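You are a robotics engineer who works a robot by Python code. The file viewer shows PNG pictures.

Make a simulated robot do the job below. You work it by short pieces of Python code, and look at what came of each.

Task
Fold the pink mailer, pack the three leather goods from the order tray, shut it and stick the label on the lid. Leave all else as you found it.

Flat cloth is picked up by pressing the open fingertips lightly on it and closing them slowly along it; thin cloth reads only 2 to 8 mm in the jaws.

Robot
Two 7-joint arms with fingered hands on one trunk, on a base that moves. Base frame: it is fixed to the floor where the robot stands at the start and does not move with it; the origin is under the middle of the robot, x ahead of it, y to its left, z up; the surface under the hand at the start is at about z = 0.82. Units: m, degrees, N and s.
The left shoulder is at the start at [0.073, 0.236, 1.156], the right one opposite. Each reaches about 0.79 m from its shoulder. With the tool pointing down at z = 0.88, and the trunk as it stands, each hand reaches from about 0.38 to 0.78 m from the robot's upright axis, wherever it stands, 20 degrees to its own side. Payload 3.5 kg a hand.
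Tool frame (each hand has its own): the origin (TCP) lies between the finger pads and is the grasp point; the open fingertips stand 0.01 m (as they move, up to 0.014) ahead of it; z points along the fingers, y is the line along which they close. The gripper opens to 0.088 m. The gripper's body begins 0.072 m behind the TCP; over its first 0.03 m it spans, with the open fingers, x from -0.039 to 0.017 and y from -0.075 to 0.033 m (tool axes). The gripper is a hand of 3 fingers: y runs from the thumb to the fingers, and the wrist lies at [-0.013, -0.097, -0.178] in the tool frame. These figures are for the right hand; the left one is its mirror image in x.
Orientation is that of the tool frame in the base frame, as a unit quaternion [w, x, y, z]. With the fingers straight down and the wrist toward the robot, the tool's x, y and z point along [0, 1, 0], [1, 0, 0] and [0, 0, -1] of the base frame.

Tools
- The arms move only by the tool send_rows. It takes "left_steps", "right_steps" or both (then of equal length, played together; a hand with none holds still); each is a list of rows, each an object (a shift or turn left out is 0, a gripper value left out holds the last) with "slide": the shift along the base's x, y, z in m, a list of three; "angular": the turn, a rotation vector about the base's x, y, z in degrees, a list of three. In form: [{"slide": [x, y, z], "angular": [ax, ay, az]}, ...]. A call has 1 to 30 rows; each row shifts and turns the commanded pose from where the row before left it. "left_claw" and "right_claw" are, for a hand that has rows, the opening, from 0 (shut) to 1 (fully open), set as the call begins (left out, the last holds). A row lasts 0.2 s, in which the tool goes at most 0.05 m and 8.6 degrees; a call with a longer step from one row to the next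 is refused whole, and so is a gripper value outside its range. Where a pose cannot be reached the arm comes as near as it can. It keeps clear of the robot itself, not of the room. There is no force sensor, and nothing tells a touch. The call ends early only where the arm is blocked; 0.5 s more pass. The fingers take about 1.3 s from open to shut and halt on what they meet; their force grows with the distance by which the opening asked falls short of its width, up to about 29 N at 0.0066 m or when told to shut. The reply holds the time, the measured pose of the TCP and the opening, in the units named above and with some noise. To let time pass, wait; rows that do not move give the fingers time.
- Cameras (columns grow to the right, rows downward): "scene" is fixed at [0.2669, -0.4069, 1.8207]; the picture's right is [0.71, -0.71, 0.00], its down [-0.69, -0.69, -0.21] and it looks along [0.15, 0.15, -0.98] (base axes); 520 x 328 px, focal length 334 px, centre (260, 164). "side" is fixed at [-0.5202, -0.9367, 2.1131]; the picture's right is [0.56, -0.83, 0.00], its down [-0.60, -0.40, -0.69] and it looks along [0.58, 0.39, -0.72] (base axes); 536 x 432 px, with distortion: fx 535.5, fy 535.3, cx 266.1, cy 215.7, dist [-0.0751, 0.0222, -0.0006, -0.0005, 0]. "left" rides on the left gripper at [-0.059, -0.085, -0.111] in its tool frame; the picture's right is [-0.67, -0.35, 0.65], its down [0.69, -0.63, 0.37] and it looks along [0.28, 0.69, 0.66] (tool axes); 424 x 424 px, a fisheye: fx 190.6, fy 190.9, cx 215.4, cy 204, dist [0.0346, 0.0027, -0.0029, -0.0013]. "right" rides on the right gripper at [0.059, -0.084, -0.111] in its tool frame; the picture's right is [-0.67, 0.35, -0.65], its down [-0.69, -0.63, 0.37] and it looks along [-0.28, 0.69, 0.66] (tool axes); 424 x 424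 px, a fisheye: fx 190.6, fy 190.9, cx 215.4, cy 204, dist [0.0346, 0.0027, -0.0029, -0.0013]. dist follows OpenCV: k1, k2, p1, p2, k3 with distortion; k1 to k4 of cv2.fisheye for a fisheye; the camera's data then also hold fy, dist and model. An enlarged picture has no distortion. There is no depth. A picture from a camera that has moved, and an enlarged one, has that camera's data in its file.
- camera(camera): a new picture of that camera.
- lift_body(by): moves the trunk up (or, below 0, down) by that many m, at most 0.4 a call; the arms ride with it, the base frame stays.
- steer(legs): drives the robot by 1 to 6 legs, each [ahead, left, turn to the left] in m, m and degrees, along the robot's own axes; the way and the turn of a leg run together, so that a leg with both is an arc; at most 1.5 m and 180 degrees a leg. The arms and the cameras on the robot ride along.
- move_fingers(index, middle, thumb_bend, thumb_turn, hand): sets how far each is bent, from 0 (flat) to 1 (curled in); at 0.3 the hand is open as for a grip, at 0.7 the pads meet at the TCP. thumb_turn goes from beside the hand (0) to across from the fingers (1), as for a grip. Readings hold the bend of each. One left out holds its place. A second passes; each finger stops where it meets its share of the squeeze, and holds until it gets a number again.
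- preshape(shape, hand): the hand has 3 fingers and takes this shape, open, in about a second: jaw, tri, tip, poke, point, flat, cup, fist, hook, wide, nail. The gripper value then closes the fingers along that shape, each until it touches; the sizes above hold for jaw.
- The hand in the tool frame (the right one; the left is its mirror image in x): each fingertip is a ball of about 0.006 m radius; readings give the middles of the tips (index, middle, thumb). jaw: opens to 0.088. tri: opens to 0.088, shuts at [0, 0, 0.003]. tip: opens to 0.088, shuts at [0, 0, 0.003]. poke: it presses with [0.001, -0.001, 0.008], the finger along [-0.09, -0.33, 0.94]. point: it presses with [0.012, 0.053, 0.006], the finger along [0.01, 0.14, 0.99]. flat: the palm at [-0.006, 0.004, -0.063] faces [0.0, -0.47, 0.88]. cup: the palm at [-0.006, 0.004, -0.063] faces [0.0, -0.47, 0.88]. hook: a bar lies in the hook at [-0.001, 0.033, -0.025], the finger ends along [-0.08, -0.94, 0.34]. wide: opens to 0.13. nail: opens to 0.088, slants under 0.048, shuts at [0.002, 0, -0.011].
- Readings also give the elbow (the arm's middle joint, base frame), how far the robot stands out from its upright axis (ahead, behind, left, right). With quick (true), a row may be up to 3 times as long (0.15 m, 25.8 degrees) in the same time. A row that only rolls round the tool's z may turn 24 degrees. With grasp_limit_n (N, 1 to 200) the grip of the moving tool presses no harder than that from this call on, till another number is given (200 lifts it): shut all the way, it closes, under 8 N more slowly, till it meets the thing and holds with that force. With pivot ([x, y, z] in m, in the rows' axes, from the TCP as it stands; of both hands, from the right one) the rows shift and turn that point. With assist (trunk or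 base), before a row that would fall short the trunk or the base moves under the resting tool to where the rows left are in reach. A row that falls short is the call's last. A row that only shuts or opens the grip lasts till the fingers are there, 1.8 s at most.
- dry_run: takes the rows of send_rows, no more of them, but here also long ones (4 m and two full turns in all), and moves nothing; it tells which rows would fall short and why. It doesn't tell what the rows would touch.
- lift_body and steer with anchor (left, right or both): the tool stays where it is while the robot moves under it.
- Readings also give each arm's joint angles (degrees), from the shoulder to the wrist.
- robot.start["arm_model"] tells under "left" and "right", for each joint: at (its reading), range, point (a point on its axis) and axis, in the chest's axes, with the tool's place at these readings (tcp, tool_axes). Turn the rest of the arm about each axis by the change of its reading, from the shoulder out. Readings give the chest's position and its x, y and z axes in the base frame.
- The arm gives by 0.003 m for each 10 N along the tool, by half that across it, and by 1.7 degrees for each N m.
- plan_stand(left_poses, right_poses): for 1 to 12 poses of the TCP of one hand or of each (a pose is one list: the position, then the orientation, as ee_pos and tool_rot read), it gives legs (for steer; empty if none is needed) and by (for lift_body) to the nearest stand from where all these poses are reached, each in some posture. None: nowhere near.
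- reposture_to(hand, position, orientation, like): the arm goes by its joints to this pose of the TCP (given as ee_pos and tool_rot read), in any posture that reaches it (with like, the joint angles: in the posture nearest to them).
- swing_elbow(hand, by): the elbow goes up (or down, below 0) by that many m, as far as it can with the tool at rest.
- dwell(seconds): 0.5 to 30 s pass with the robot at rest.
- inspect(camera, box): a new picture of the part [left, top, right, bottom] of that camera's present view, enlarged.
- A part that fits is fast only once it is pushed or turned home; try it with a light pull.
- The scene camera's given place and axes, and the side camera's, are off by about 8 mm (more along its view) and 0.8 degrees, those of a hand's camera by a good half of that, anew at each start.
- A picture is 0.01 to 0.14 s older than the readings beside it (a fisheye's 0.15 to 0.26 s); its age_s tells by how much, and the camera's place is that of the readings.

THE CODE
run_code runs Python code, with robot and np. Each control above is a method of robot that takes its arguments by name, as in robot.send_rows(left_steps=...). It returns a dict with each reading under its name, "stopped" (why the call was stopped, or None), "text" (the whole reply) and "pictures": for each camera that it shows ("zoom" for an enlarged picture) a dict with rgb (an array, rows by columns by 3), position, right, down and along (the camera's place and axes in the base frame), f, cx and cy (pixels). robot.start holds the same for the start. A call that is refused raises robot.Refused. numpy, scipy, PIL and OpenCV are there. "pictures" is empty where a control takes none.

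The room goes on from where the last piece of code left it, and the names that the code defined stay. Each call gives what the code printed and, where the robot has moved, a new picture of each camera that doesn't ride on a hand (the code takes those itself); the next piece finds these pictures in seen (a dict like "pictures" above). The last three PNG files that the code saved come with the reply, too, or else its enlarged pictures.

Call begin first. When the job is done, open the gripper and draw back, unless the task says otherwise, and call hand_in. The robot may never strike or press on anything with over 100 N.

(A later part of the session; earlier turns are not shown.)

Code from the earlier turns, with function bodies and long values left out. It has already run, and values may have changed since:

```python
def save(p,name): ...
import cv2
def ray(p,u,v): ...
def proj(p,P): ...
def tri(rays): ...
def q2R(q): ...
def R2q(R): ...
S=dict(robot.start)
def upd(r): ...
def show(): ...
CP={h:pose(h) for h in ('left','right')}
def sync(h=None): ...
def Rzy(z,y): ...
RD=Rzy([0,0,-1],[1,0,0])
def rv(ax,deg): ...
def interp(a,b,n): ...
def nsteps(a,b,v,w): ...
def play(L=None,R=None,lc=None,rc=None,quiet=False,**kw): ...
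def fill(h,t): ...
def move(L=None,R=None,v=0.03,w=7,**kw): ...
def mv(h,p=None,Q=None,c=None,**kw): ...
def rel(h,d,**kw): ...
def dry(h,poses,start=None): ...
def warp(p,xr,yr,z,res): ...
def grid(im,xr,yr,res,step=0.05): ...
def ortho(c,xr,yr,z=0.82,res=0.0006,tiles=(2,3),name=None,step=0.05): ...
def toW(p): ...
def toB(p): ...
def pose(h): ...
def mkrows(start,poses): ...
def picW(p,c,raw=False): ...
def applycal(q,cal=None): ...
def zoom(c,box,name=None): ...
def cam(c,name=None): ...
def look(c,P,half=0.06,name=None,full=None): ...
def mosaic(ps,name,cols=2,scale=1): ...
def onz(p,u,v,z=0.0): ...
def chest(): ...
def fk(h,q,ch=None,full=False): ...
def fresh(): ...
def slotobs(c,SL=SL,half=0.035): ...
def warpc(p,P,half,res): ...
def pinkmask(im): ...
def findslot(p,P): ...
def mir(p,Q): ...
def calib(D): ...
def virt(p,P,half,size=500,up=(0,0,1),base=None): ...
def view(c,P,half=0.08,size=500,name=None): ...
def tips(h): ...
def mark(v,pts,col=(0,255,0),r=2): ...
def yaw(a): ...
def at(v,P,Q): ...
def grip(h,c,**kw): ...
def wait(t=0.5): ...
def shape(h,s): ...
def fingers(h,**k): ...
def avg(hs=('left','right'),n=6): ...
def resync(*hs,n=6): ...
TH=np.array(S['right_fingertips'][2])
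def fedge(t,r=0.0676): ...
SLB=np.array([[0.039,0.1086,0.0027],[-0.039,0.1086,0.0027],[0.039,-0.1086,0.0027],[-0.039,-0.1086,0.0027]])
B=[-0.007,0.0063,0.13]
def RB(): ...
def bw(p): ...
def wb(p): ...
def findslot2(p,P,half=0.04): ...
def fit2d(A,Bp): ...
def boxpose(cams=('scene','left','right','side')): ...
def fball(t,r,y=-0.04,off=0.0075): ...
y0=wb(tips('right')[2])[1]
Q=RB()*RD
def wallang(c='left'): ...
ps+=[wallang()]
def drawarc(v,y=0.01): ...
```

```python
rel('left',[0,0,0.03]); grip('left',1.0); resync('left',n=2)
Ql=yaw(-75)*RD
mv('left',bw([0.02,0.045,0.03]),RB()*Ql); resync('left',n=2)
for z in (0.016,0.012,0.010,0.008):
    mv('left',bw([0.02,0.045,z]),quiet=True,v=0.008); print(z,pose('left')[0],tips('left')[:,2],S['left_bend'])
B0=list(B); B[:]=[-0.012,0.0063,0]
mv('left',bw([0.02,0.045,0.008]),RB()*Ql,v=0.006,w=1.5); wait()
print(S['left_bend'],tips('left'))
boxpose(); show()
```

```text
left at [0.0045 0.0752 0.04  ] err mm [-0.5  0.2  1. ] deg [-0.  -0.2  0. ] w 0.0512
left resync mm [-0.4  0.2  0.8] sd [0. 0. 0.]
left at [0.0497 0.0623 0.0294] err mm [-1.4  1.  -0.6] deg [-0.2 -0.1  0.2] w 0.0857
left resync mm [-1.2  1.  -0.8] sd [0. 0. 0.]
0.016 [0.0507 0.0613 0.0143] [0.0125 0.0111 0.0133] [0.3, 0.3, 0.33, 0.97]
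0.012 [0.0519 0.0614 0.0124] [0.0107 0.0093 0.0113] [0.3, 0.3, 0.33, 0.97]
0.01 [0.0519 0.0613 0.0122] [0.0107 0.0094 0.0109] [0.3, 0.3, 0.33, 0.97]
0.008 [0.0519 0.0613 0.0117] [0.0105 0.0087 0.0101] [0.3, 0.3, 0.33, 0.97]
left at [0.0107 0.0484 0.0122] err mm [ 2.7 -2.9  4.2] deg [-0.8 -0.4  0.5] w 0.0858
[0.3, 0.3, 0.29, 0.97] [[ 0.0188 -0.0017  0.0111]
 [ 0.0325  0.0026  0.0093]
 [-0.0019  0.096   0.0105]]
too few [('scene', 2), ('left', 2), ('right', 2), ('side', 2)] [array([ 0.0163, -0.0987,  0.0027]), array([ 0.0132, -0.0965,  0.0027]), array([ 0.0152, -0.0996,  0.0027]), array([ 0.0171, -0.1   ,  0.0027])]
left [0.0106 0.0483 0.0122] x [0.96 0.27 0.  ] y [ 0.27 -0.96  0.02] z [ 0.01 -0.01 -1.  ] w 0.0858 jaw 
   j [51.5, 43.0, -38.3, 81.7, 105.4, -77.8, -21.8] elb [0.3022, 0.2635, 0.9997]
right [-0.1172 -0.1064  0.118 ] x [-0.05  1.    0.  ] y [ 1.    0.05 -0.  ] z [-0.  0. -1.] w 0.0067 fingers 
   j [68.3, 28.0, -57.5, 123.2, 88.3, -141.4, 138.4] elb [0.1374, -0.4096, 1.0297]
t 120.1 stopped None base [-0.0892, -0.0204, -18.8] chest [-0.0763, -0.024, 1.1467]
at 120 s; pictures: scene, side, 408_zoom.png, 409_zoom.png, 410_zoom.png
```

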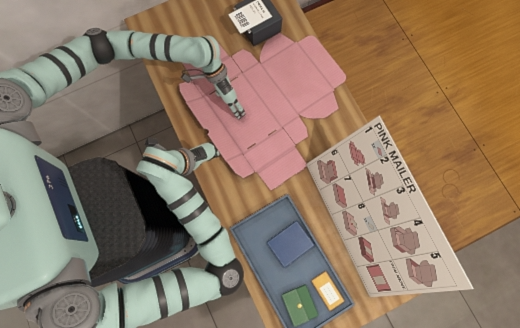

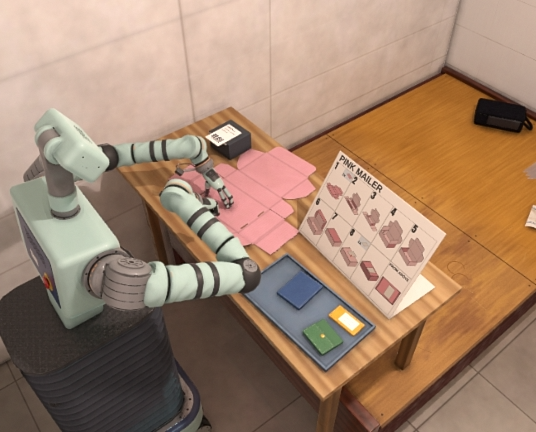

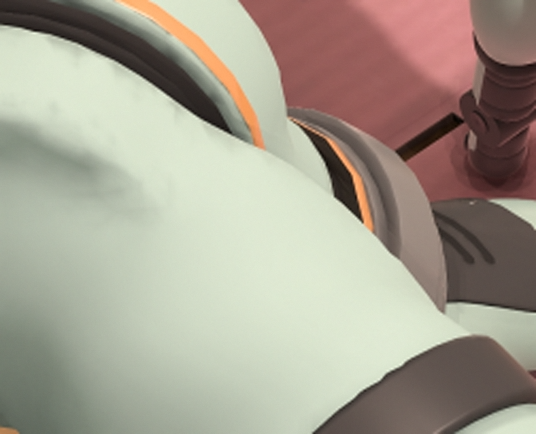

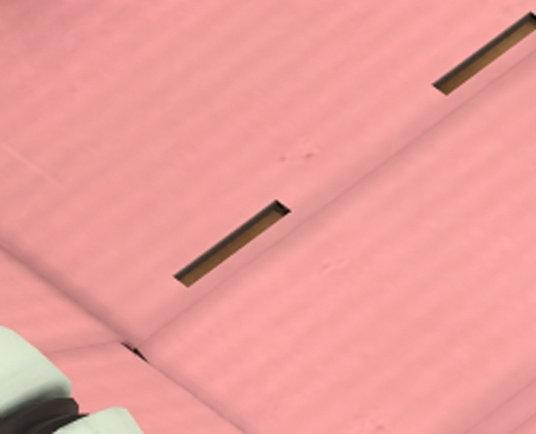

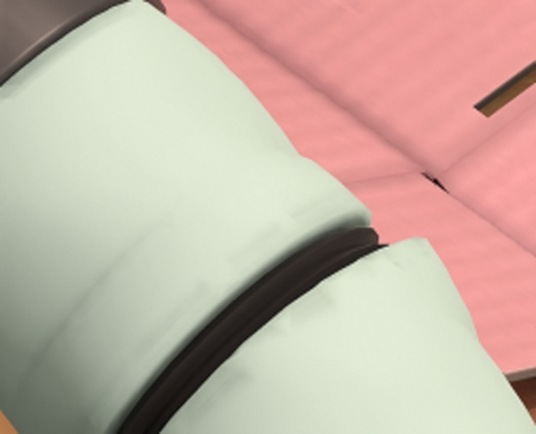

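```python
B[:]=B0
rel('left',[0,0,0.03]); shape('left','wide'); grip('left',1.0); wait(); print(S['left_fingertips'],S['left_bend'])
boxpose(('scene','right'))
ft=np.array(S['left_fingertips'])
Ql=yaw(-80)*RD
mv('left',bw([0.01,0.03,0.02]),RB()*Ql); resync('left',n=1)
for z in (0.004,0.0,-0.003,-0.006,-0.009):
    mv('left',bw([0.01,0.03,z]),quiet=True,v=0.008); print(z,pose('left')[0],tips('left')[:,2],S['left_bend'])
rel('left',[-0.015,0,0],v=0.004); wait(); boxpose(('scene','right')); print(S['left_bend'],tips('left'))
mosaic([view('right',tips('left')[0],0.035),view('right',tips('left')[2],0.035)],'a.png')
```

```text
left at [0.0098 0.0511 0.0357] err mm [ 1.8 -0.2 -2.3] deg [ 0.1  0.  -0.1] w 0.0854
[[-0.0045, 0.07, -0.0124], [0.0092, 0.0712, -0.0111], [0.0005, -0.0716, -0.0125]] [0.13, 0.15, 0.0, 1.0]
B [0.0386 0.0136 8.2046] [('scene', 2), ('scene', 3), ('right', 0), ('right', 1), ('right', 2), ('right', 3)] res mm [0.9 1.1 0.8 0.5 1.1 0.4]
left at [0.0434 0.0429 0.0191] err mm [-0.8 -1.8 -0.9] deg [ 0.3  0.3 -0.2] w 0.13
left resync mm [-0.7 -2.  -1. ] sd [0. 0. 0.]
0.004 [0.0463 0.0465 0.004 ] [0.0157 0.0144 0.0172] [0.13, 0.15, 0.0, 1.0]
0.0 [0.0466 0.0451 0.0008] [0.0125 0.0112 0.014 ] [0.13, 0.15, 0.0, 1.0]
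-0.003 [ 0.0452  0.0458 -0.0027] [0.009  0.0081 0.0105] [0.13, 0.15, 0.0, 1.0]
-0.006 [ 0.0465  0.0456 -0.0029] [0.0096 0.0096 0.0095] [0.13, 0.14, 0.0, 1.0]
-0.009 [ 0.0446  0.0453 -0.0049] [0.0085 0.0085 0.0082] [0.13, 0.14, 0.0, 1.0]
left at [ 0.0306  0.0454 -0.0045] err mm [1.3 0.7 4.5] deg [-0.5 -0.5  0.3] w 0.1301
B [0.0368 0.0135 8.1806] [('scene', 2), ('scene', 3), ('right', 0), ('right', 1), ('right', 2), ('right', 3)] res mm [0.4 0.5 0.5 0.5 0.7 0.1]
[0.13, 0.14, 0.0, 1.0] [[ 0.0479 -0.0244  0.0096]
 [ 0.0612 -0.0202  0.0082]
 [ 0.0067  0.1126  0.0078]]
at 129 s; pictures: scene, side, a.png
```

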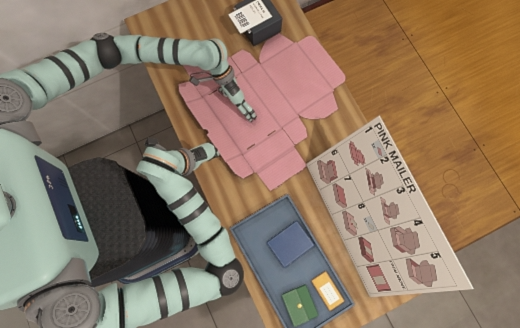

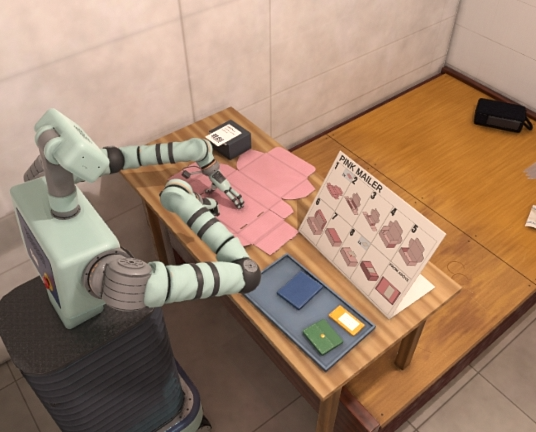

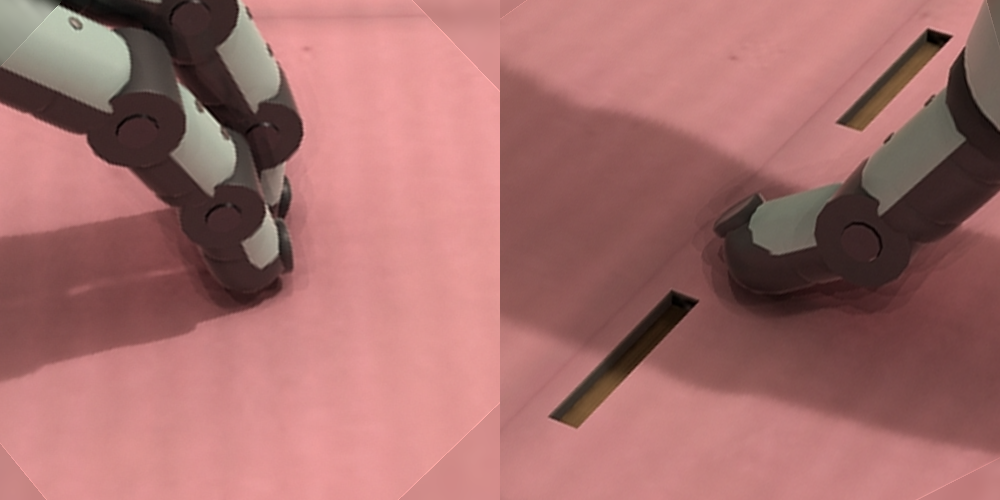

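```python
shape('right','flat'); print(S['right_fingertips'])
FT=np.mean(S['right_fingertips'][:2],0)
Q=RB()*rv([0,1,0],-8)*RD
y0=-0.035
app=[at(FT,bw([-0.165,y0,0.08]),Q),at(FT,bw([-0.16,y0,0.022]),Q),at(FT,fball(28,0.05,y0),Q)]
arc=[at(FT,fball(t,0.05,y0),Q) for t in np.linspace(28,120,16)[1:]]
print(dry('right',app+arc))
```

```text
[[0.0091, 0.0813, -0.0205], [-0.0086, 0.0892, -0.0159], [0.0333, 0.0477, -0.0405]]
every row is in reach
right fingertips at the last pose, as now bent (base frame): [[0.426, -0.109, 0.869], [0.431, -0.129, 0.866], [0.396, -0.079, 0.884]]
at 130 s; pictures: scene, side
```

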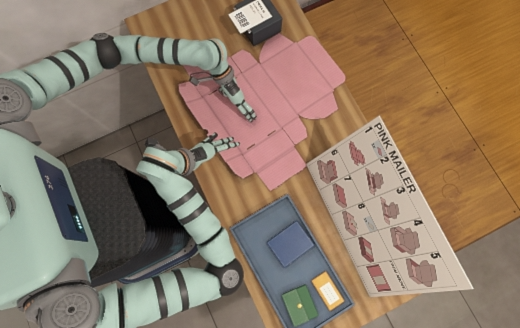

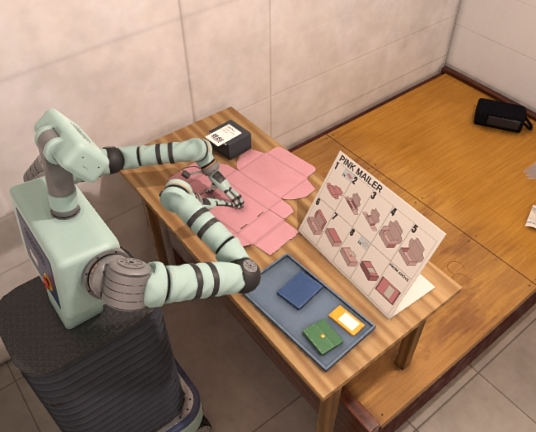

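```python
FT=np.array(S['right_fingertips'][1]); y0=-0.045
move(R=at(FT,bw([-0.16,y0,0.09]),Q)); move(R=at(FT,bw([-0.155,y0,0.022]),Q),v=0.02); move(R=at(FT,fball(24,0.05,y0),Q),v=0.01); wait()
ps=[view('left',bw([-0.09,-0.04,0.03]),0.07),view('right',bw([-0.09,-0.02,0.03]),0.07)]
play(R=[at(FT,fball(t,0.05,y0),Q) for t in np.linspace(24,80,10)[1:]]); wait()
ps+=[drawarc(view('left',bw([-0.09,-0.04,0.03]),0.07),-0.011),view('right',bw([-0.09,-0.02,0.03]),0.07)]
boxpose(('scene','left')); mosaic(ps,'a.png'); print(S['right_fingertips'])
```

```text
right at [-0.2011 -0.0589  0.0615] err mm [ 0.5 -1.4 -0.3] deg [-0.2 -0.2  0. ] w 0.0
right at [-0.1951 -0.0572 -0.0058] err mm [ 1.6 -0.4  0.4] deg [-0.1 -0.1  0. ] w 0.0
right at [-0.1638 -0.0514 -0.0134] err mm [ 0.9  0.8 -0.2] deg [-0.  -0.2  0. ] w 0.0
right at [-0.132  -0.0454  0.02  ] err mm [ 0.4  2.1 -1.3] deg [-0.   0.1 -0.1] w 0.0
B [0.0363 0.014  8.7743] [('scene', 2), ('scene', 3), ('left', 0), ('left', 3)] res mm [0.5 0.8 0.2 0.8]
[[0.0091, 0.0813, -0.0205], [-0.0083, 0.0866, -0.017], [0.0332, 0.0483, -0.039]]
at 137 s; pictures: scene, side, a.png
```

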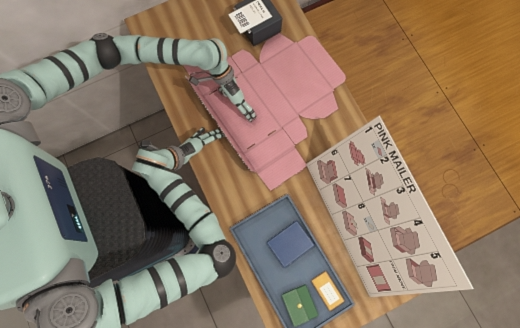

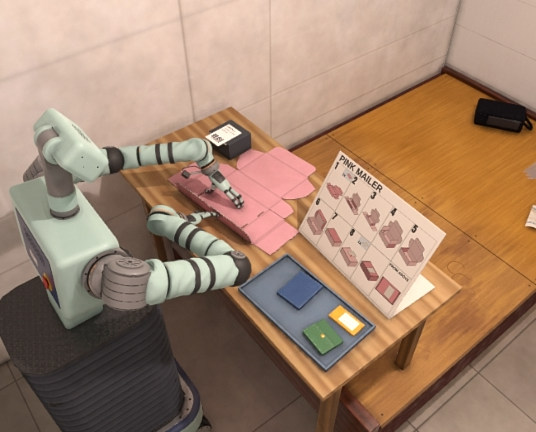

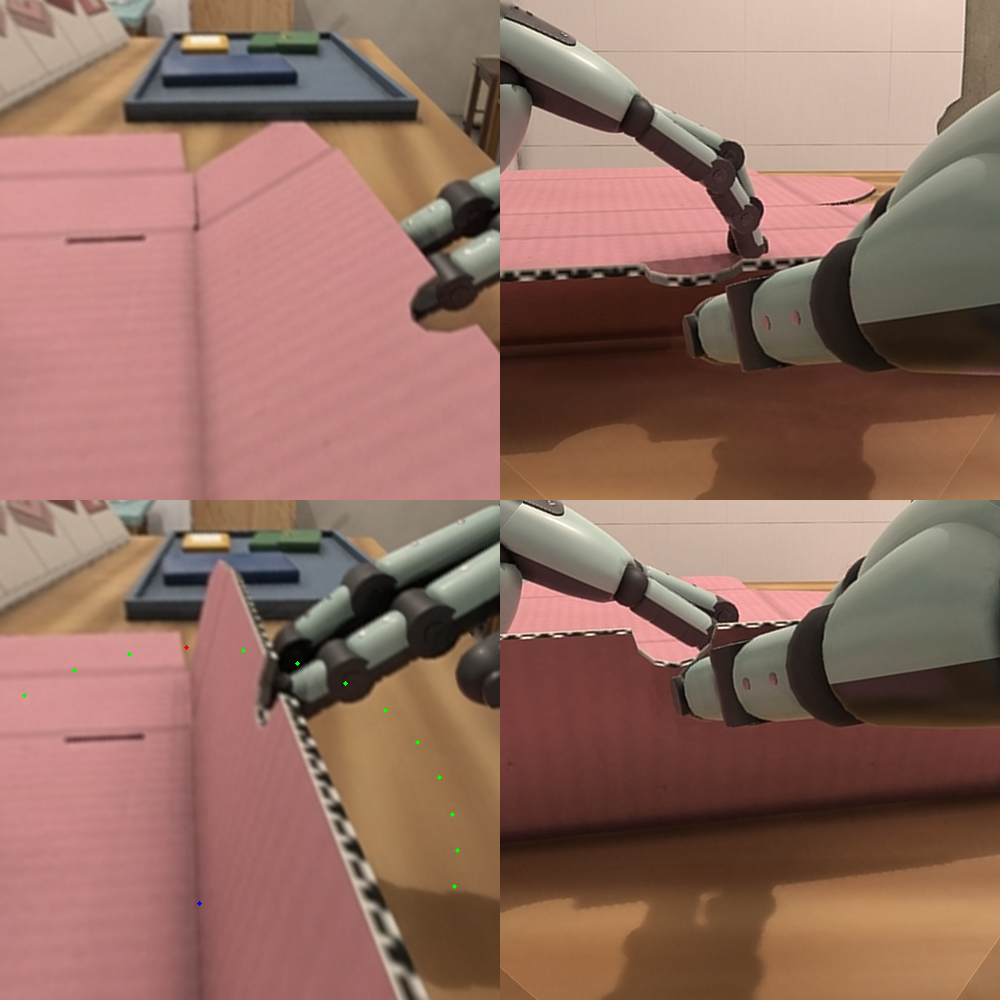

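```python
play(R=[at(FT,fball(t,0.05,y0),Q) for t in np.linspace(80,120,8)[1:]]); wait()
ps=[drawarc(view('left',bw([-0.074,-0.04,0.03]),0.07),-0.011)]
play(R=[at(FT,fball(t,0.05,y0),Q) for t in np.linspace(120,50,10)[1:]]); wait(1)
ps+=[drawarc(view('left',bw([-0.074,-0.04,0.03]),0.07),-0.011)]
wait(8)
ps+=[drawarc(view('left',bw([-0.074,-0.04,0.03]),0.07),-0.011)]
boxpose(('scene','left')); mosaic(ps,'a.png',cols=3); print(S['right_fingertips'])
```

```text
right at [-0.097  -0.0424  0.0224] err mm [1.1 0.2 2. ] deg [-0.  -0.6 -0.1] w 0.0
right at [-0.1528 -0.0509  0.0056] err mm [ 1.1  0.4 -1.2] deg [-0.2 -0.   0. ] w 0.0
B [ 0.0262  0.0109 13.9192] [('scene', 1), ('scene', 2), ('scene', 3), ('left', 0), ('left', 3)] res mm [21.2  3.3  5.3 18.6  7.1]
[[0.0091, 0.0813, -0.0205], [-0.0087, 0.0886, -0.0162], [0.0332, 0.0483, -0.039]]
at 151 s; pictures: scene, side, a.png
```

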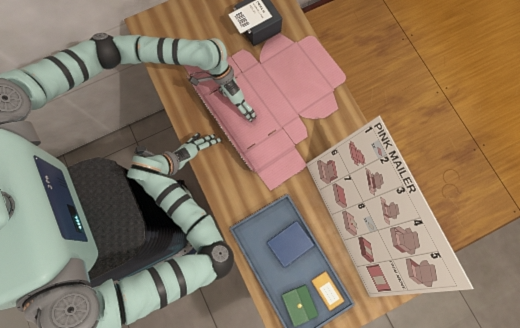

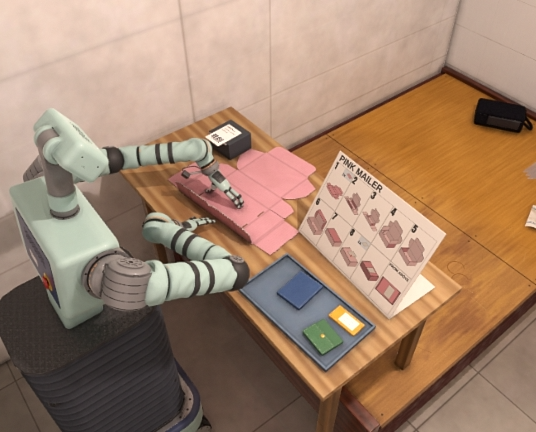

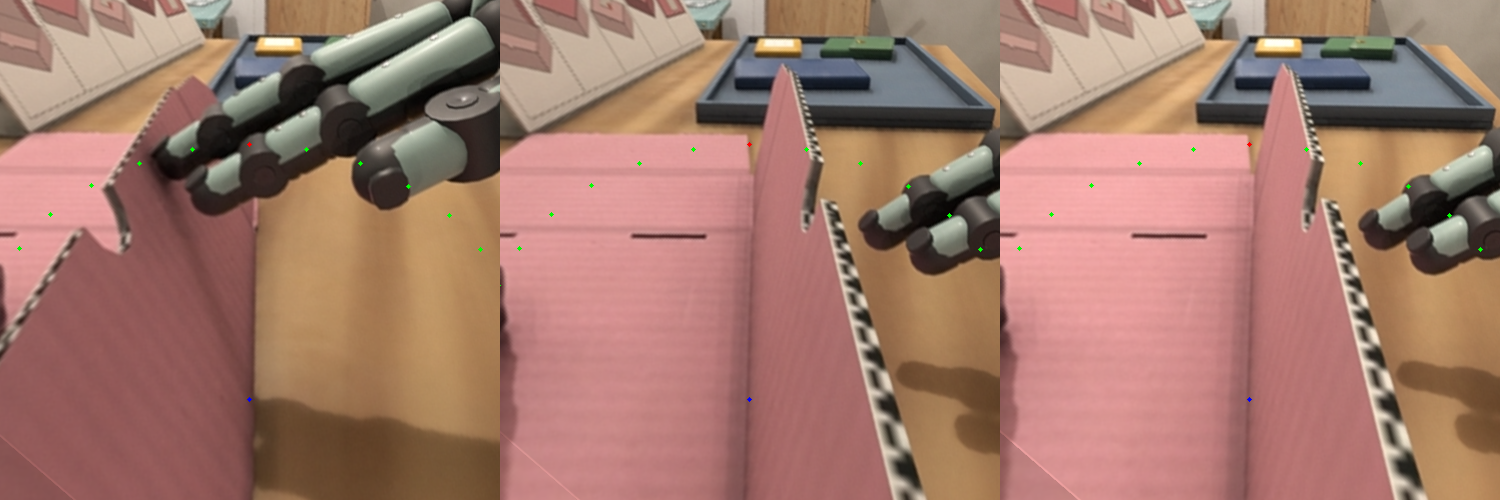

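```python
B[:]=[0.0363,0.014,8.7]
def boxpose(cams=('scene','left','right','side')):
    A=[];Bp=[];ks=[]
    for c in cams:
        for k,p in slotobs(c,bw(SLB),half=0.045):
            r=findslot2(p,bw(SLB[k]))
            if r is not None: A.append(SLB[k]);Bp.append(r);ks.append((c,k))
    while True:
        if len({k for c,k in ks})<2: print('too few',ks,[wb(b) for b in Bp]); return
        b,e=fit2d(A,Bp)
        if e.max()<0.0035: break
        i=int(np.argmax(e)); A.pop(i);Bp.pop(i);ks.pop(i)
    B[:]=b; print('B',np.round(B,4),ks,'res mm',(e*1000).round(1))
boxpose(('scene','left'))
play(R=[at(FT,fball(t,0.05,y0),Q) for t in np.linspace(50,132,16)[1:]]); wait()
ps=[drawarc(view('left',bw([-0.074,-0.04,0.03]),0.07),-0.011)]
play(R=[at(FT,fball(t,0.05,y0),Q) for t in np.linspace(132,60,10)[1:]]); wait(1)
ps+=[drawarc(view('left',bw([-0.074,-0.04,0.03]),0.07),-0.011)]
boxpose(('scene','left')); mosaic(ps,'a.png',cols=3)
```

```text
B [0.0355 0.0142 8.9784] [('scene', 2), ('scene', 3), ('left', 0), ('left', 3)] res mm [1.5 1.4 1.9 2.7]
right at [-0.0915 -0.0401  0.017 ] err mm [-2.   1.   1.5] deg [-0.1 -0.4 -0.1] w 0.0
right at [-0.1485 -0.05    0.0122] err mm [-0.4  0.5 -0.7] deg [-0.2 -0.2  0. ] w 0.0
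B [0.0369 0.0141 8.6455] [('scene', 2), ('scene', 3), ('left', 0), ('left', 3)] res mm [0.5 0.8 1.4 1.2]
at 158 s; pictures: scene, side, a.png
```

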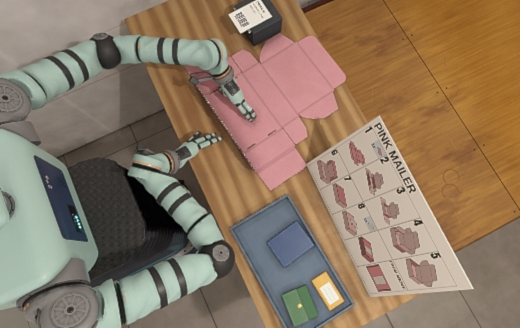

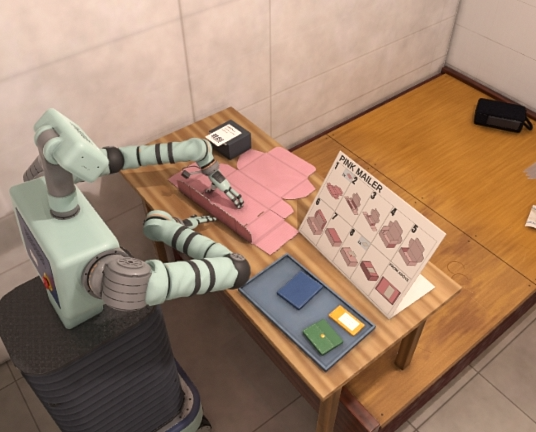

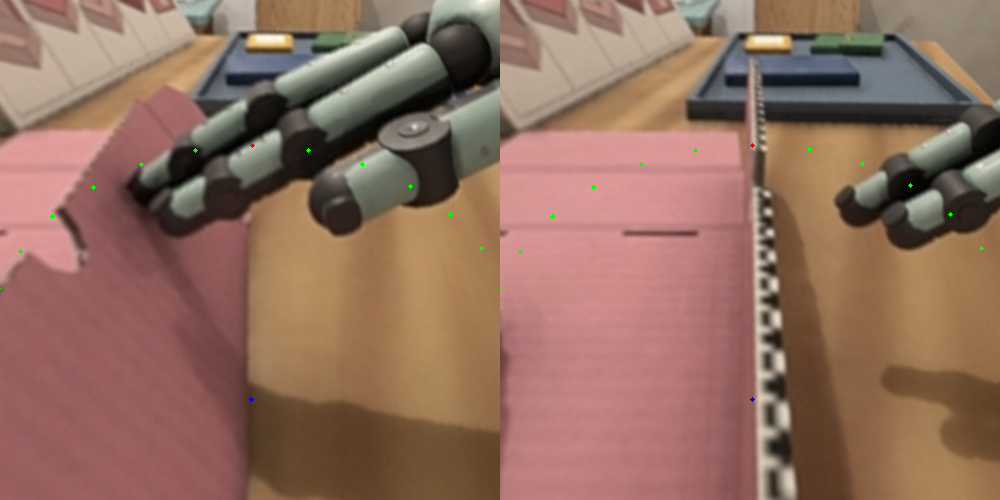

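```python
rel('right',[-0.03,0,0.07]); mv('right',[-0.14,-0.28,0.13],yaw(20)*RD)
rel('left',[0,0,0.03],v=0.01); rel('left',[0,0,0.07]); shape('left','jaw'); grip('left',0.45)
mv('left',bw([-0.0745,0.0,0.10]),RB()*RD); resync('left',n=1)
print(dry('left',[(bw([-0.0745,0,0.04]),RB()*RD),(np.array([-0.15,0.02,0.042]),RD),(np.array([-0.15,0.02,0.16]),RD)]))
mv('left',bw([-0.0745,0.0,0.042]),v=0.015); wait()
mosaic([view('left',bw([-0.074,0,0.05]),0.05),view('right',bw([-0.074,0,0.05]),0.06)],'a.png'); show()
```

```text
right at [-0.1793 -0.0486  0.0825] err mm [-1.1  1.8 -0.4] deg [-0.1 -0.1  0. ] w 0.0
right at [-0.1396 -0.2804  0.1295] err mm [ 0.4 -0.4 -0.5] deg [-0.2  0.2  0.2] w 0.0
left at [0.0304 0.0462 0.0215] err mm [1.2 1.5 0.5] deg [ 0.  -0.1  0.1] w 0.13
left at [0.0297 0.0456 0.0902] err mm [ 0.5  0.9 -0.8] deg [ 0.1 -0.2 -0. ] w 0.13
left at [-0.0355  0.0052  0.102 ] err mm [1.2 2.3 2. ] deg [ 0.5 -0.1  0.2] w 0.0405
left resync mm [1.2 2.5 1.9] sd [0. 0. 0.]
every row is in reach
left fingertips at the last pose, as now bent (base frame): [[0.337, -0.043, 0.976], [0.342, -0.03, 0.976], [0.29, -0.022, 0.977]]
left at [-0.0381  0.0026  0.0421] err mm [-1.3 -0.2  0.1] deg [-0. -0. -0.] w 0.0405
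left [-0.0382  0.0028  0.0422] x [-0.15  0.99  0.01] y [0.99 0.15 0.  ] z [ 0.    0.01 -1.  ] w 0.0405 jaw 
   j [58.4, 40.5, -57.4, 112.8, 64.9, -114.5, 118.5] elb [0.3153, 0.2341, 1.0144]
right [-0.1391 -0.2809  0.1297] x [-0.34  0.94 -0.  ] y [ 0.94  0.34 -0.  ] z [-0. -0. -1.] w 0.0 flat 
   j [53.6, 74.5, -45.0, 143.0, 78.8, -89.5, 87.4] elb [-0.0442, -0.5648, 1.1142]
t 171.3 stopped None base [-0.0892, -0.0204, -18.8] chest [-0.0773, -0.0253, 1.1477]
at 171 s; pictures: scene, side, a.png
```

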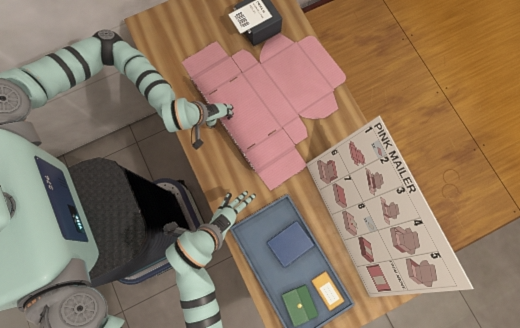

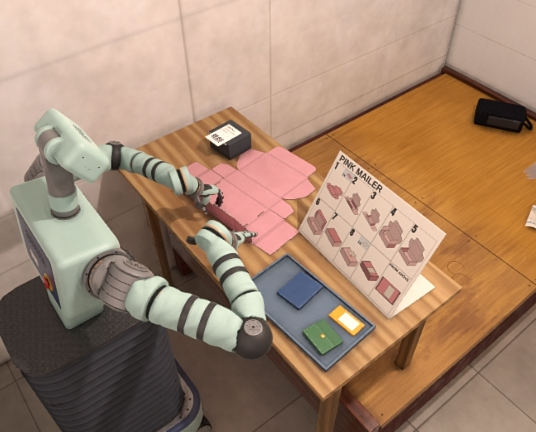

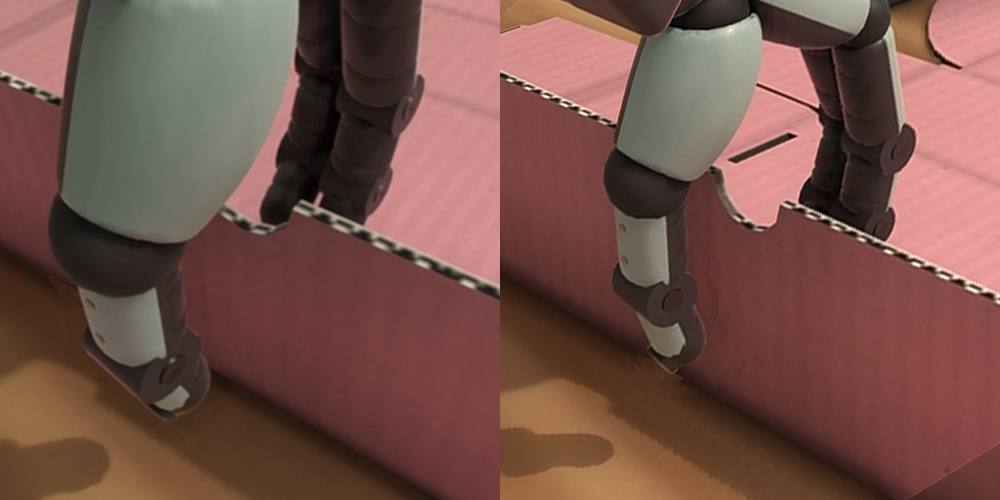

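```python
grip('left',0.0,grasp_limit_n=15); wait(); print(S['left_gripper_width'],S['left_fingertips'])
mv('left',CP['left'][0]+[-0.04,-0.004,0.002],v=0.008)
mv('left',[-0.149,0.02,0.044],RD,v=0.008,w=1.2); wait()
B[:]=[-0.075,0.02,0]; boxpose(); view('scene',bw([0.05,0,0]),0.3,size=700,name='a.png'); print(S['left_gripper_width'])
```

```text
0.0 [[-0.0049, 0.0033, 0.0036], [0.0095, 0.0037, 0.0018], [0.0003, -0.0073, 0.0023]]
left at [-0.0774 -0.0018  0.0433] err mm [-0.7 -0.7 -0.7] deg [ 0.  -0.2 -0. ] w 0.0003
left at [-0.1489  0.02    0.0427] err mm [ 0.1  0.  -1.3] deg [ 0.  -0.2 -0.3] w 0.0004
B [-0.0726  0.0162 -3.2336] [('scene', 0), ('scene', 1), ('scene', 2), ('scene', 3), ('left', 2), ('right', 0), ('right', 2), ('side', 0)] res mm [0.7 1.4 0.4 0.5 0.7 1.5 2.  1. ]
0.0004
at 179 s; pictures: scene, side, a.png
```

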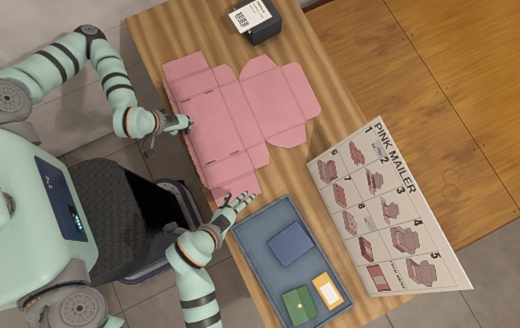

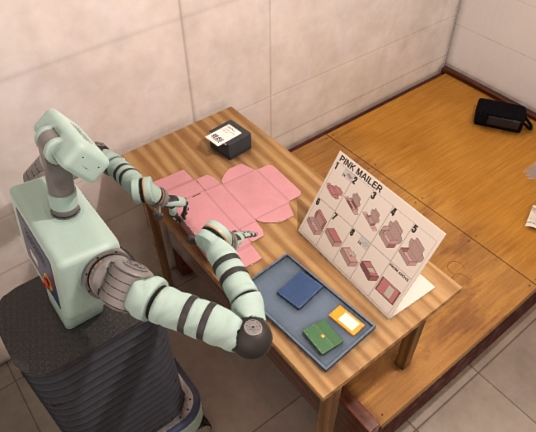

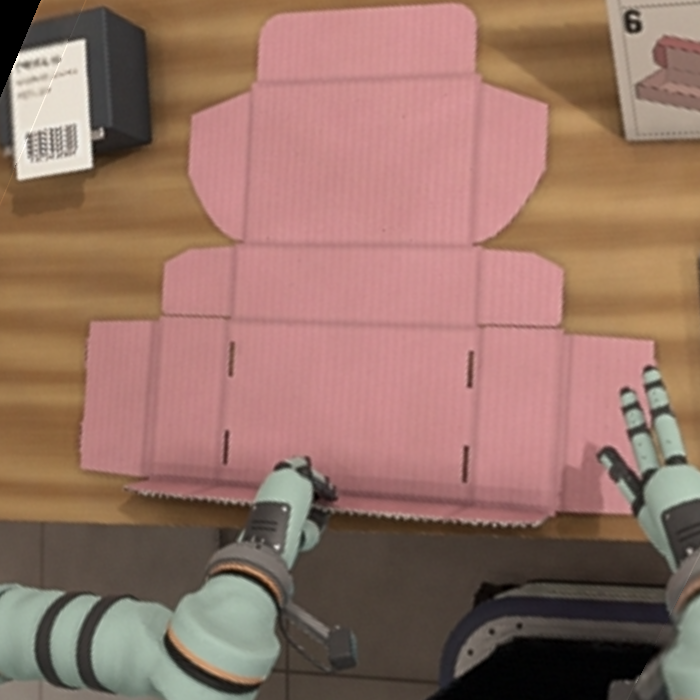

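```python
Qr=yaw(62)*rv([0,1,0],-10)*RD
tgt=at(FT,[0.085,-0.215,0.05],Qr)
print(dry('right',[tgt,at(FT,[0.125,-0.10,0.009],Qr)]))
move(R=at(FT,[0.02,-0.28,0.12],Qr)); move(R=tgt); wait(); show()
mv('left',[-0.155,0.03,0.13],rv([0,1,0],10)*RD,v=0.01); wait()
mosaic([view('right',[0.08,-0.08,0.02],0.12),view('side',[0.0,-0.05,0.04],0.25)],'a.png'); cam('right','b.png');
```

```text
every row is in reach
right fingertips at the last pose, as now bent (base frame): [[0.517, -0.223, 0.831], [0.537, -0.231, 0.829], [0.475, -0.23, 0.844]]
right at [-0.0263 -0.3509  0.0886] err mm [ 1.2  0.2 -0.3] deg [0.  0.2 0. ] w 0.0
right at [ 0.0383 -0.2863  0.0153] err mm [ 0.9 -0.2 -3.6] deg [-0.1 -0.1 -0.3] w 0.0
left [-0.149   0.0202  0.0431] x [0. 1. 0.] y [ 1. -0.  0.] z [ 0.  0. -1.] w 0.0001 jaw 
   j [49.4, 48.6, -59.7, 137.7, 65.6, -122.6, 125.8] elb [0.2908, 0.2917, 1.002]
right [ 0.0384 -0.2864  0.0155] x [-0.88  0.47 -0.  ] y [0.47 0.87 0.17] z [ 0.08  0.15 -0.98] w 0.0 flat 
   j [50.6, 51.1, -43.0, 80.6, 109.6, -57.5, -27.3] elb [0.0246, -0.5089, 1.0218]
t 182.8 stopped None base [-0.0892, -0.0204, -18.8] chest [-0.0769, -0.0247, 1.1462]
left at [-0.1558  0.0283  0.1289] err mm [-0.8 -1.7 -1.1] deg [-0.2  0.  -0.1] w 0.0001
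at 186 s; pictures: scene, side, a.png, b.png
```

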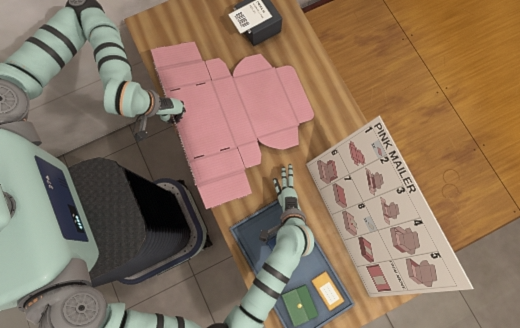

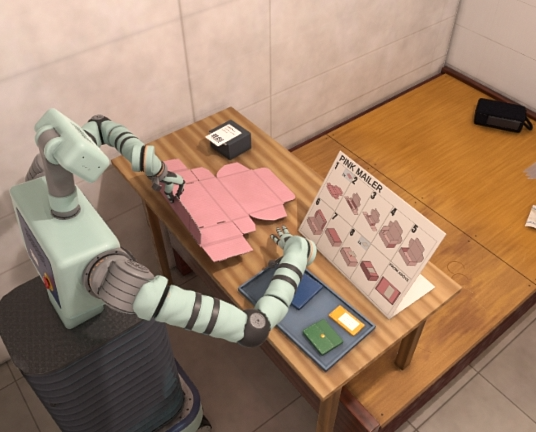

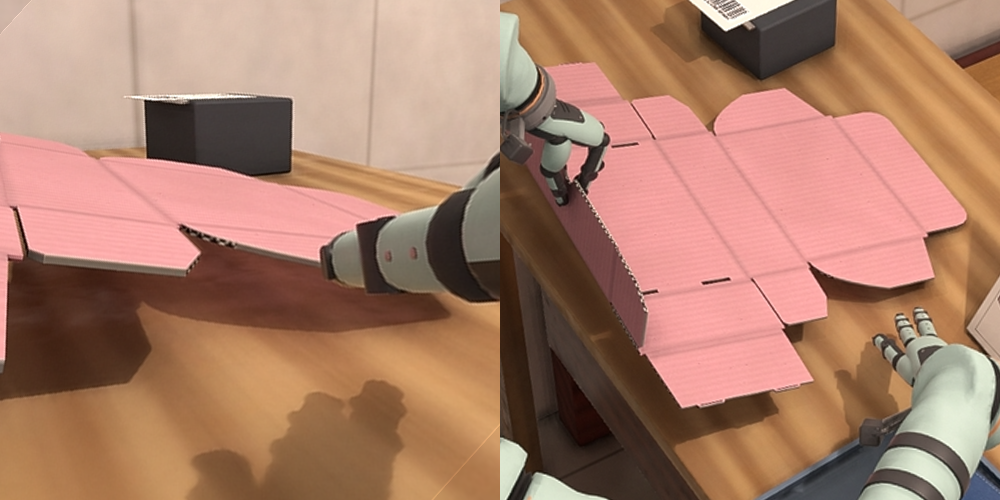

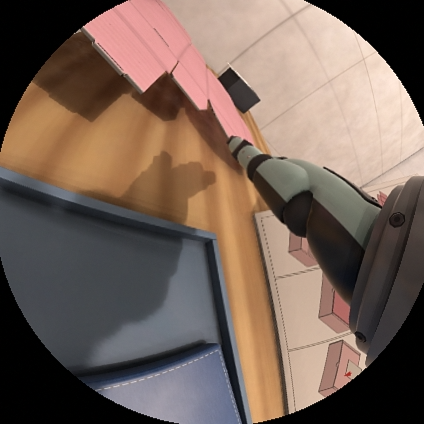

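```python
mv('left',[-0.148,0.03,0.155],rv([0,1,0],15)*RD,v=0.01); wait()
P=[0.11,-0.13,0.03]
va=view('scene',P,0.12);vb=view('side',P,0.12);vc=view('right',P,0.08)
mosaic([va,vb,vc],'a.png',cols=3)
```

```text
left at [-0.1479  0.0284  0.1543] err mm [ 0.1 -1.6 -0.7] deg [-0.3 -0.1 -0.1] w 0.0001
at 187 s; pictures: scene, side, a.png
```

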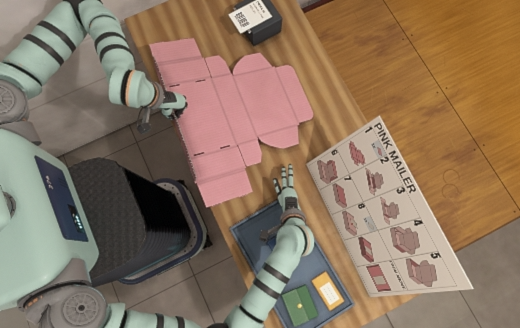

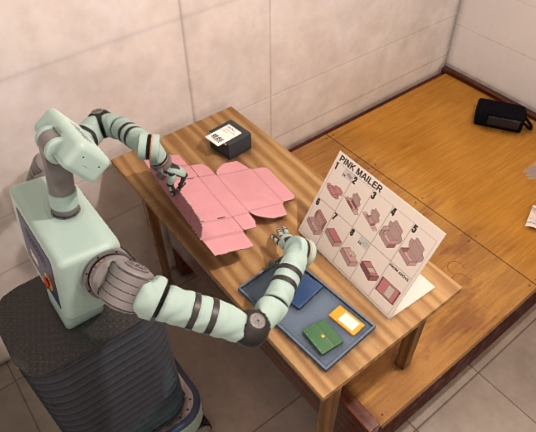

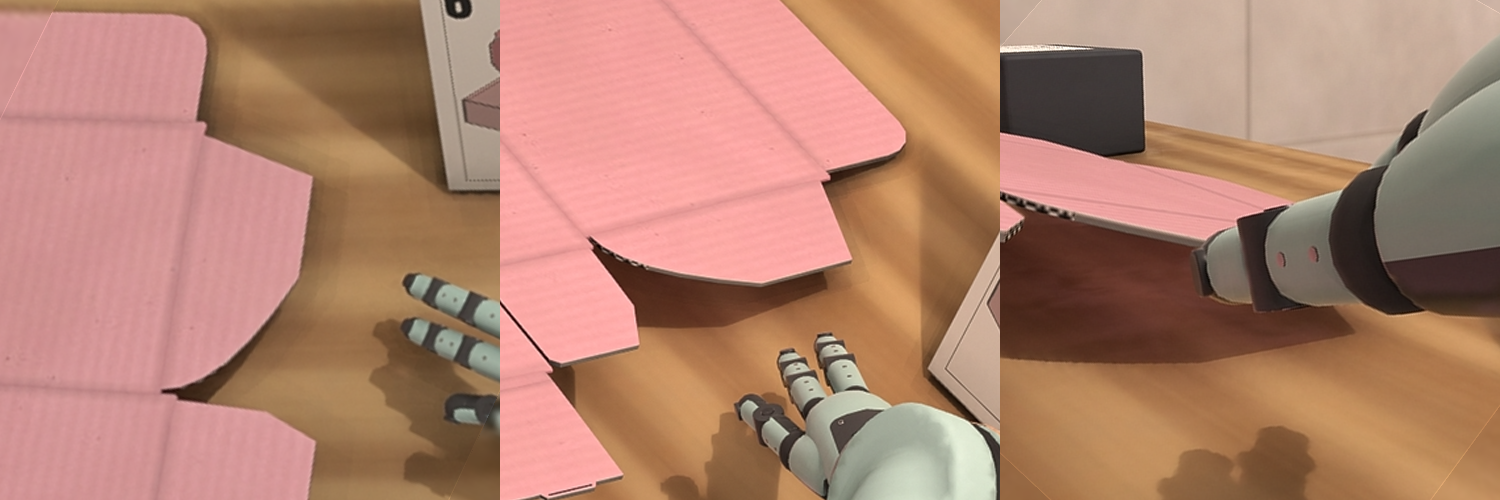

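```python
def T(*a):
    P,e=tri([ray(v,u,w) for v,u,w in a]); return P,np.round(np.array(e)*1000,1)
print('flap near',T((va,300,274),(vb,264,283)))
print('flap far',T((va,313,177),(vb,351,261)))
print('lid root',T((va,162,391),(vb,88,236)))
print('lid far',T((va,206,123),(vb,330,179)))
print('ear',T((va,315,441),(vb,135,305)),T((va,267,410),(vb,120,280)))
print('card',T((va,447,190),(vb,428,372)))
```

```text
flap near (array([ 0.0967, -0.1564,  0.0373]), array([0.8, 0.8]))
flap far (array([ 0.1466, -0.1604,  0.0239]), array([1., 1.]))
lid root (array([ 0.0406, -0.0936,  0.0537]), array([0.5, 0.5]))
lid far (array([ 0.1779, -0.1055,  0.0176]), array([1., 1.]))
ear (array([ 0.0114, -0.1729,  0.0911]), array([0.4, 0.4])) (array([ 0.0252, -0.1467,  0.0769]), array([3., 3.]))
card (array([ 0.1427, -0.2227,  0.001 ]), array([1.9, 1.9]))
at 187 s; pictures: none, as the robot has not moved
```

```python
resync('right',n=1)
move(R=at(FT,[0.095,-0.185,0.012],Qr),v=0.015); move(R=at(FT,[0.116,-0.127,0.011],Qr),v=0.008); wait()
ps=[view('side',[0.11,-0.13,0.03],0.1),view('right',[0.11,-0.13,0.03],0.08)]
move(L=([-0.158,0.025,0.046],RD),R=at(FT,[0.122,-0.120,0.024],Qr),v=0.01); wait()
ps+=[view('side',[0.05,-0.1,0.03],0.15),view('right',[0.08,-0.13,0.03],0.1)]
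mosaic(ps,'a.png')
```

```text
right resync mm [ 0.9 -0.3 -3.4] sd [0. 0. 0.]
right at [ 0.0461 -0.2545 -0.0168] err mm [-1.3  1.5  2.3] deg [-0.1 -0.  -0.2] w 0.0
right at [ 0.0685 -0.1981 -0.0169] err mm [0.1 0.  3.2] deg [-0.2 -0.  -0.3] w 0.0
left at [-0.1593  0.0247  0.0446] err mm [-1.3 -0.3 -1.4] deg [-0.2 -0.1 -0. ] w 0.0001
right at [ 0.0742 -0.1897 -0.0046] err mm [-0.2  1.4  2.5] deg [-0.2 -0.  -0.3] w 0.0
at 194 s; pictures: scene, side, a.png
```

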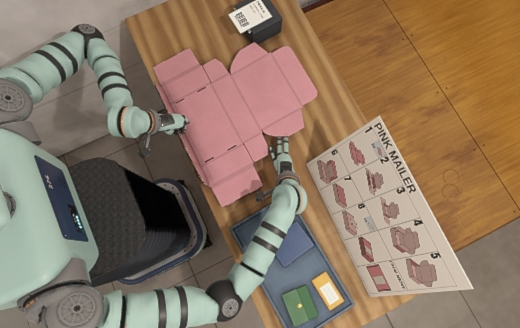

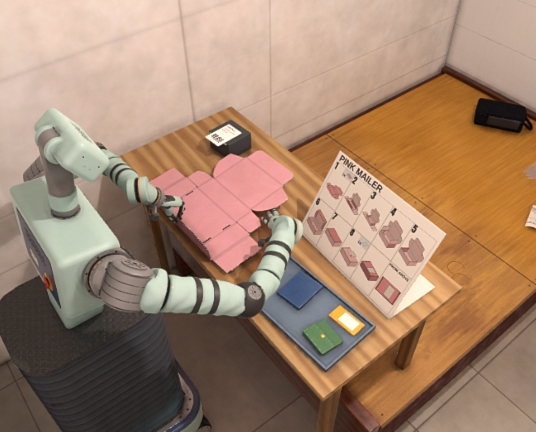

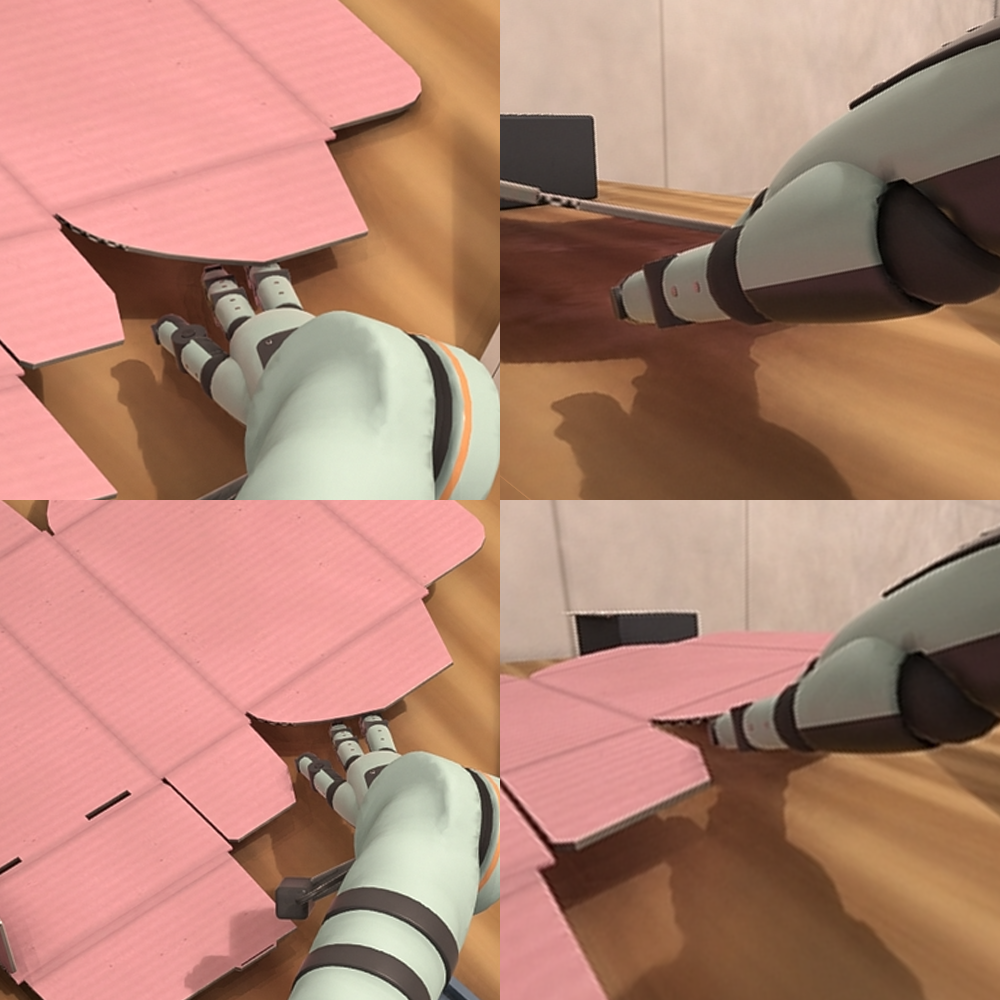

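```python
grip('left',0.5,grasp_limit_n=200); rel('left',[0,0,0.06],v=0.015); grip('left',1.0)
B[:]=[-0.082,0.025,0]; boxpose()
mv('left',bw([0.01,0.0,0.10]),RB()*yaw(-65)*RD); resync('left',n=1)
mv('left',bw([0.015,0.0,0.03])); mv('left',bw([0.015,0.0,0.007]),v=0.006); wait(); boxpose()
mosaic([view('side',[0.05,-0.1,0.03],0.15),view('right',[0.08,-0.13,0.03],0.1)],'a.png'); show()
```

```text
left at [-0.1589  0.0268  0.1047] err mm [-0.9  1.8 -1.3] deg [-0.2 -0.1 -0.1] w 0.0438
B [-0.0787  0.0322  4.9031] [('scene', 0), ('scene', 1), ('scene', 2), ('scene', 3), ('left', 2), ('right', 2), ('side', 2)] res mm [0.2 0.3 0.2 0.2 1.5 2.4 1.3]
left at [-0.0697  0.0318  0.0996] err mm [-1.  -1.2 -0.4] deg [-0.5  0.4 -0.3] w 0.0864
left resync mm [-1.1 -1.  -0.4] sd [0. 0. 0.]
left at [-0.0637  0.0336  0.0283] err mm [-0.   0.2 -1.7] deg [ 0.2 -0.3  0. ] w 0.0864
left at [-0.0638  0.035   0.0109] err mm [-0.   1.5  3.9] deg [-0.1 -0.8  0. ] w 0.0855
B [-0.0804  0.0317  5.358 ] [('scene', 2), ('scene', 3), ('left', 0), ('left', 2), ('left', 3), ('right', 2), ('side', 2)] res mm [0.7 1.1 1.1 1.3 1.  2.  1.6]
left [-0.0633  0.0348  0.0109] x [0.87 0.5  0.  ] y [ 0.5  -0.87  0.02] z [ 0.01 -0.01 -1.  ] w 0.0855 jaw 
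   j [38.3, 46.4, -34.6, 107.5, 84.8, -75.3, 8.3] elb [0.2645, 0.3098, 0.9706]
right [ 0.0742 -0.1899 -0.0044] x [-0.88  0.47 -0.  ] y [0.47 0.87 0.17] z [ 0.08  0.15 -0.98] w 0.0 flat 
   j [58.8, 35.3, -47.7, 66.9, 101.1, -54.4, -24.6] elb [0.09, -0.4476, 1.004]
t 203.9 stopped None base [-0.0892, -0.0204, -18.8] chest [-0.0773, -0.0238, 1.1475]
at 204 s; pictures: scene, side, a.png
```

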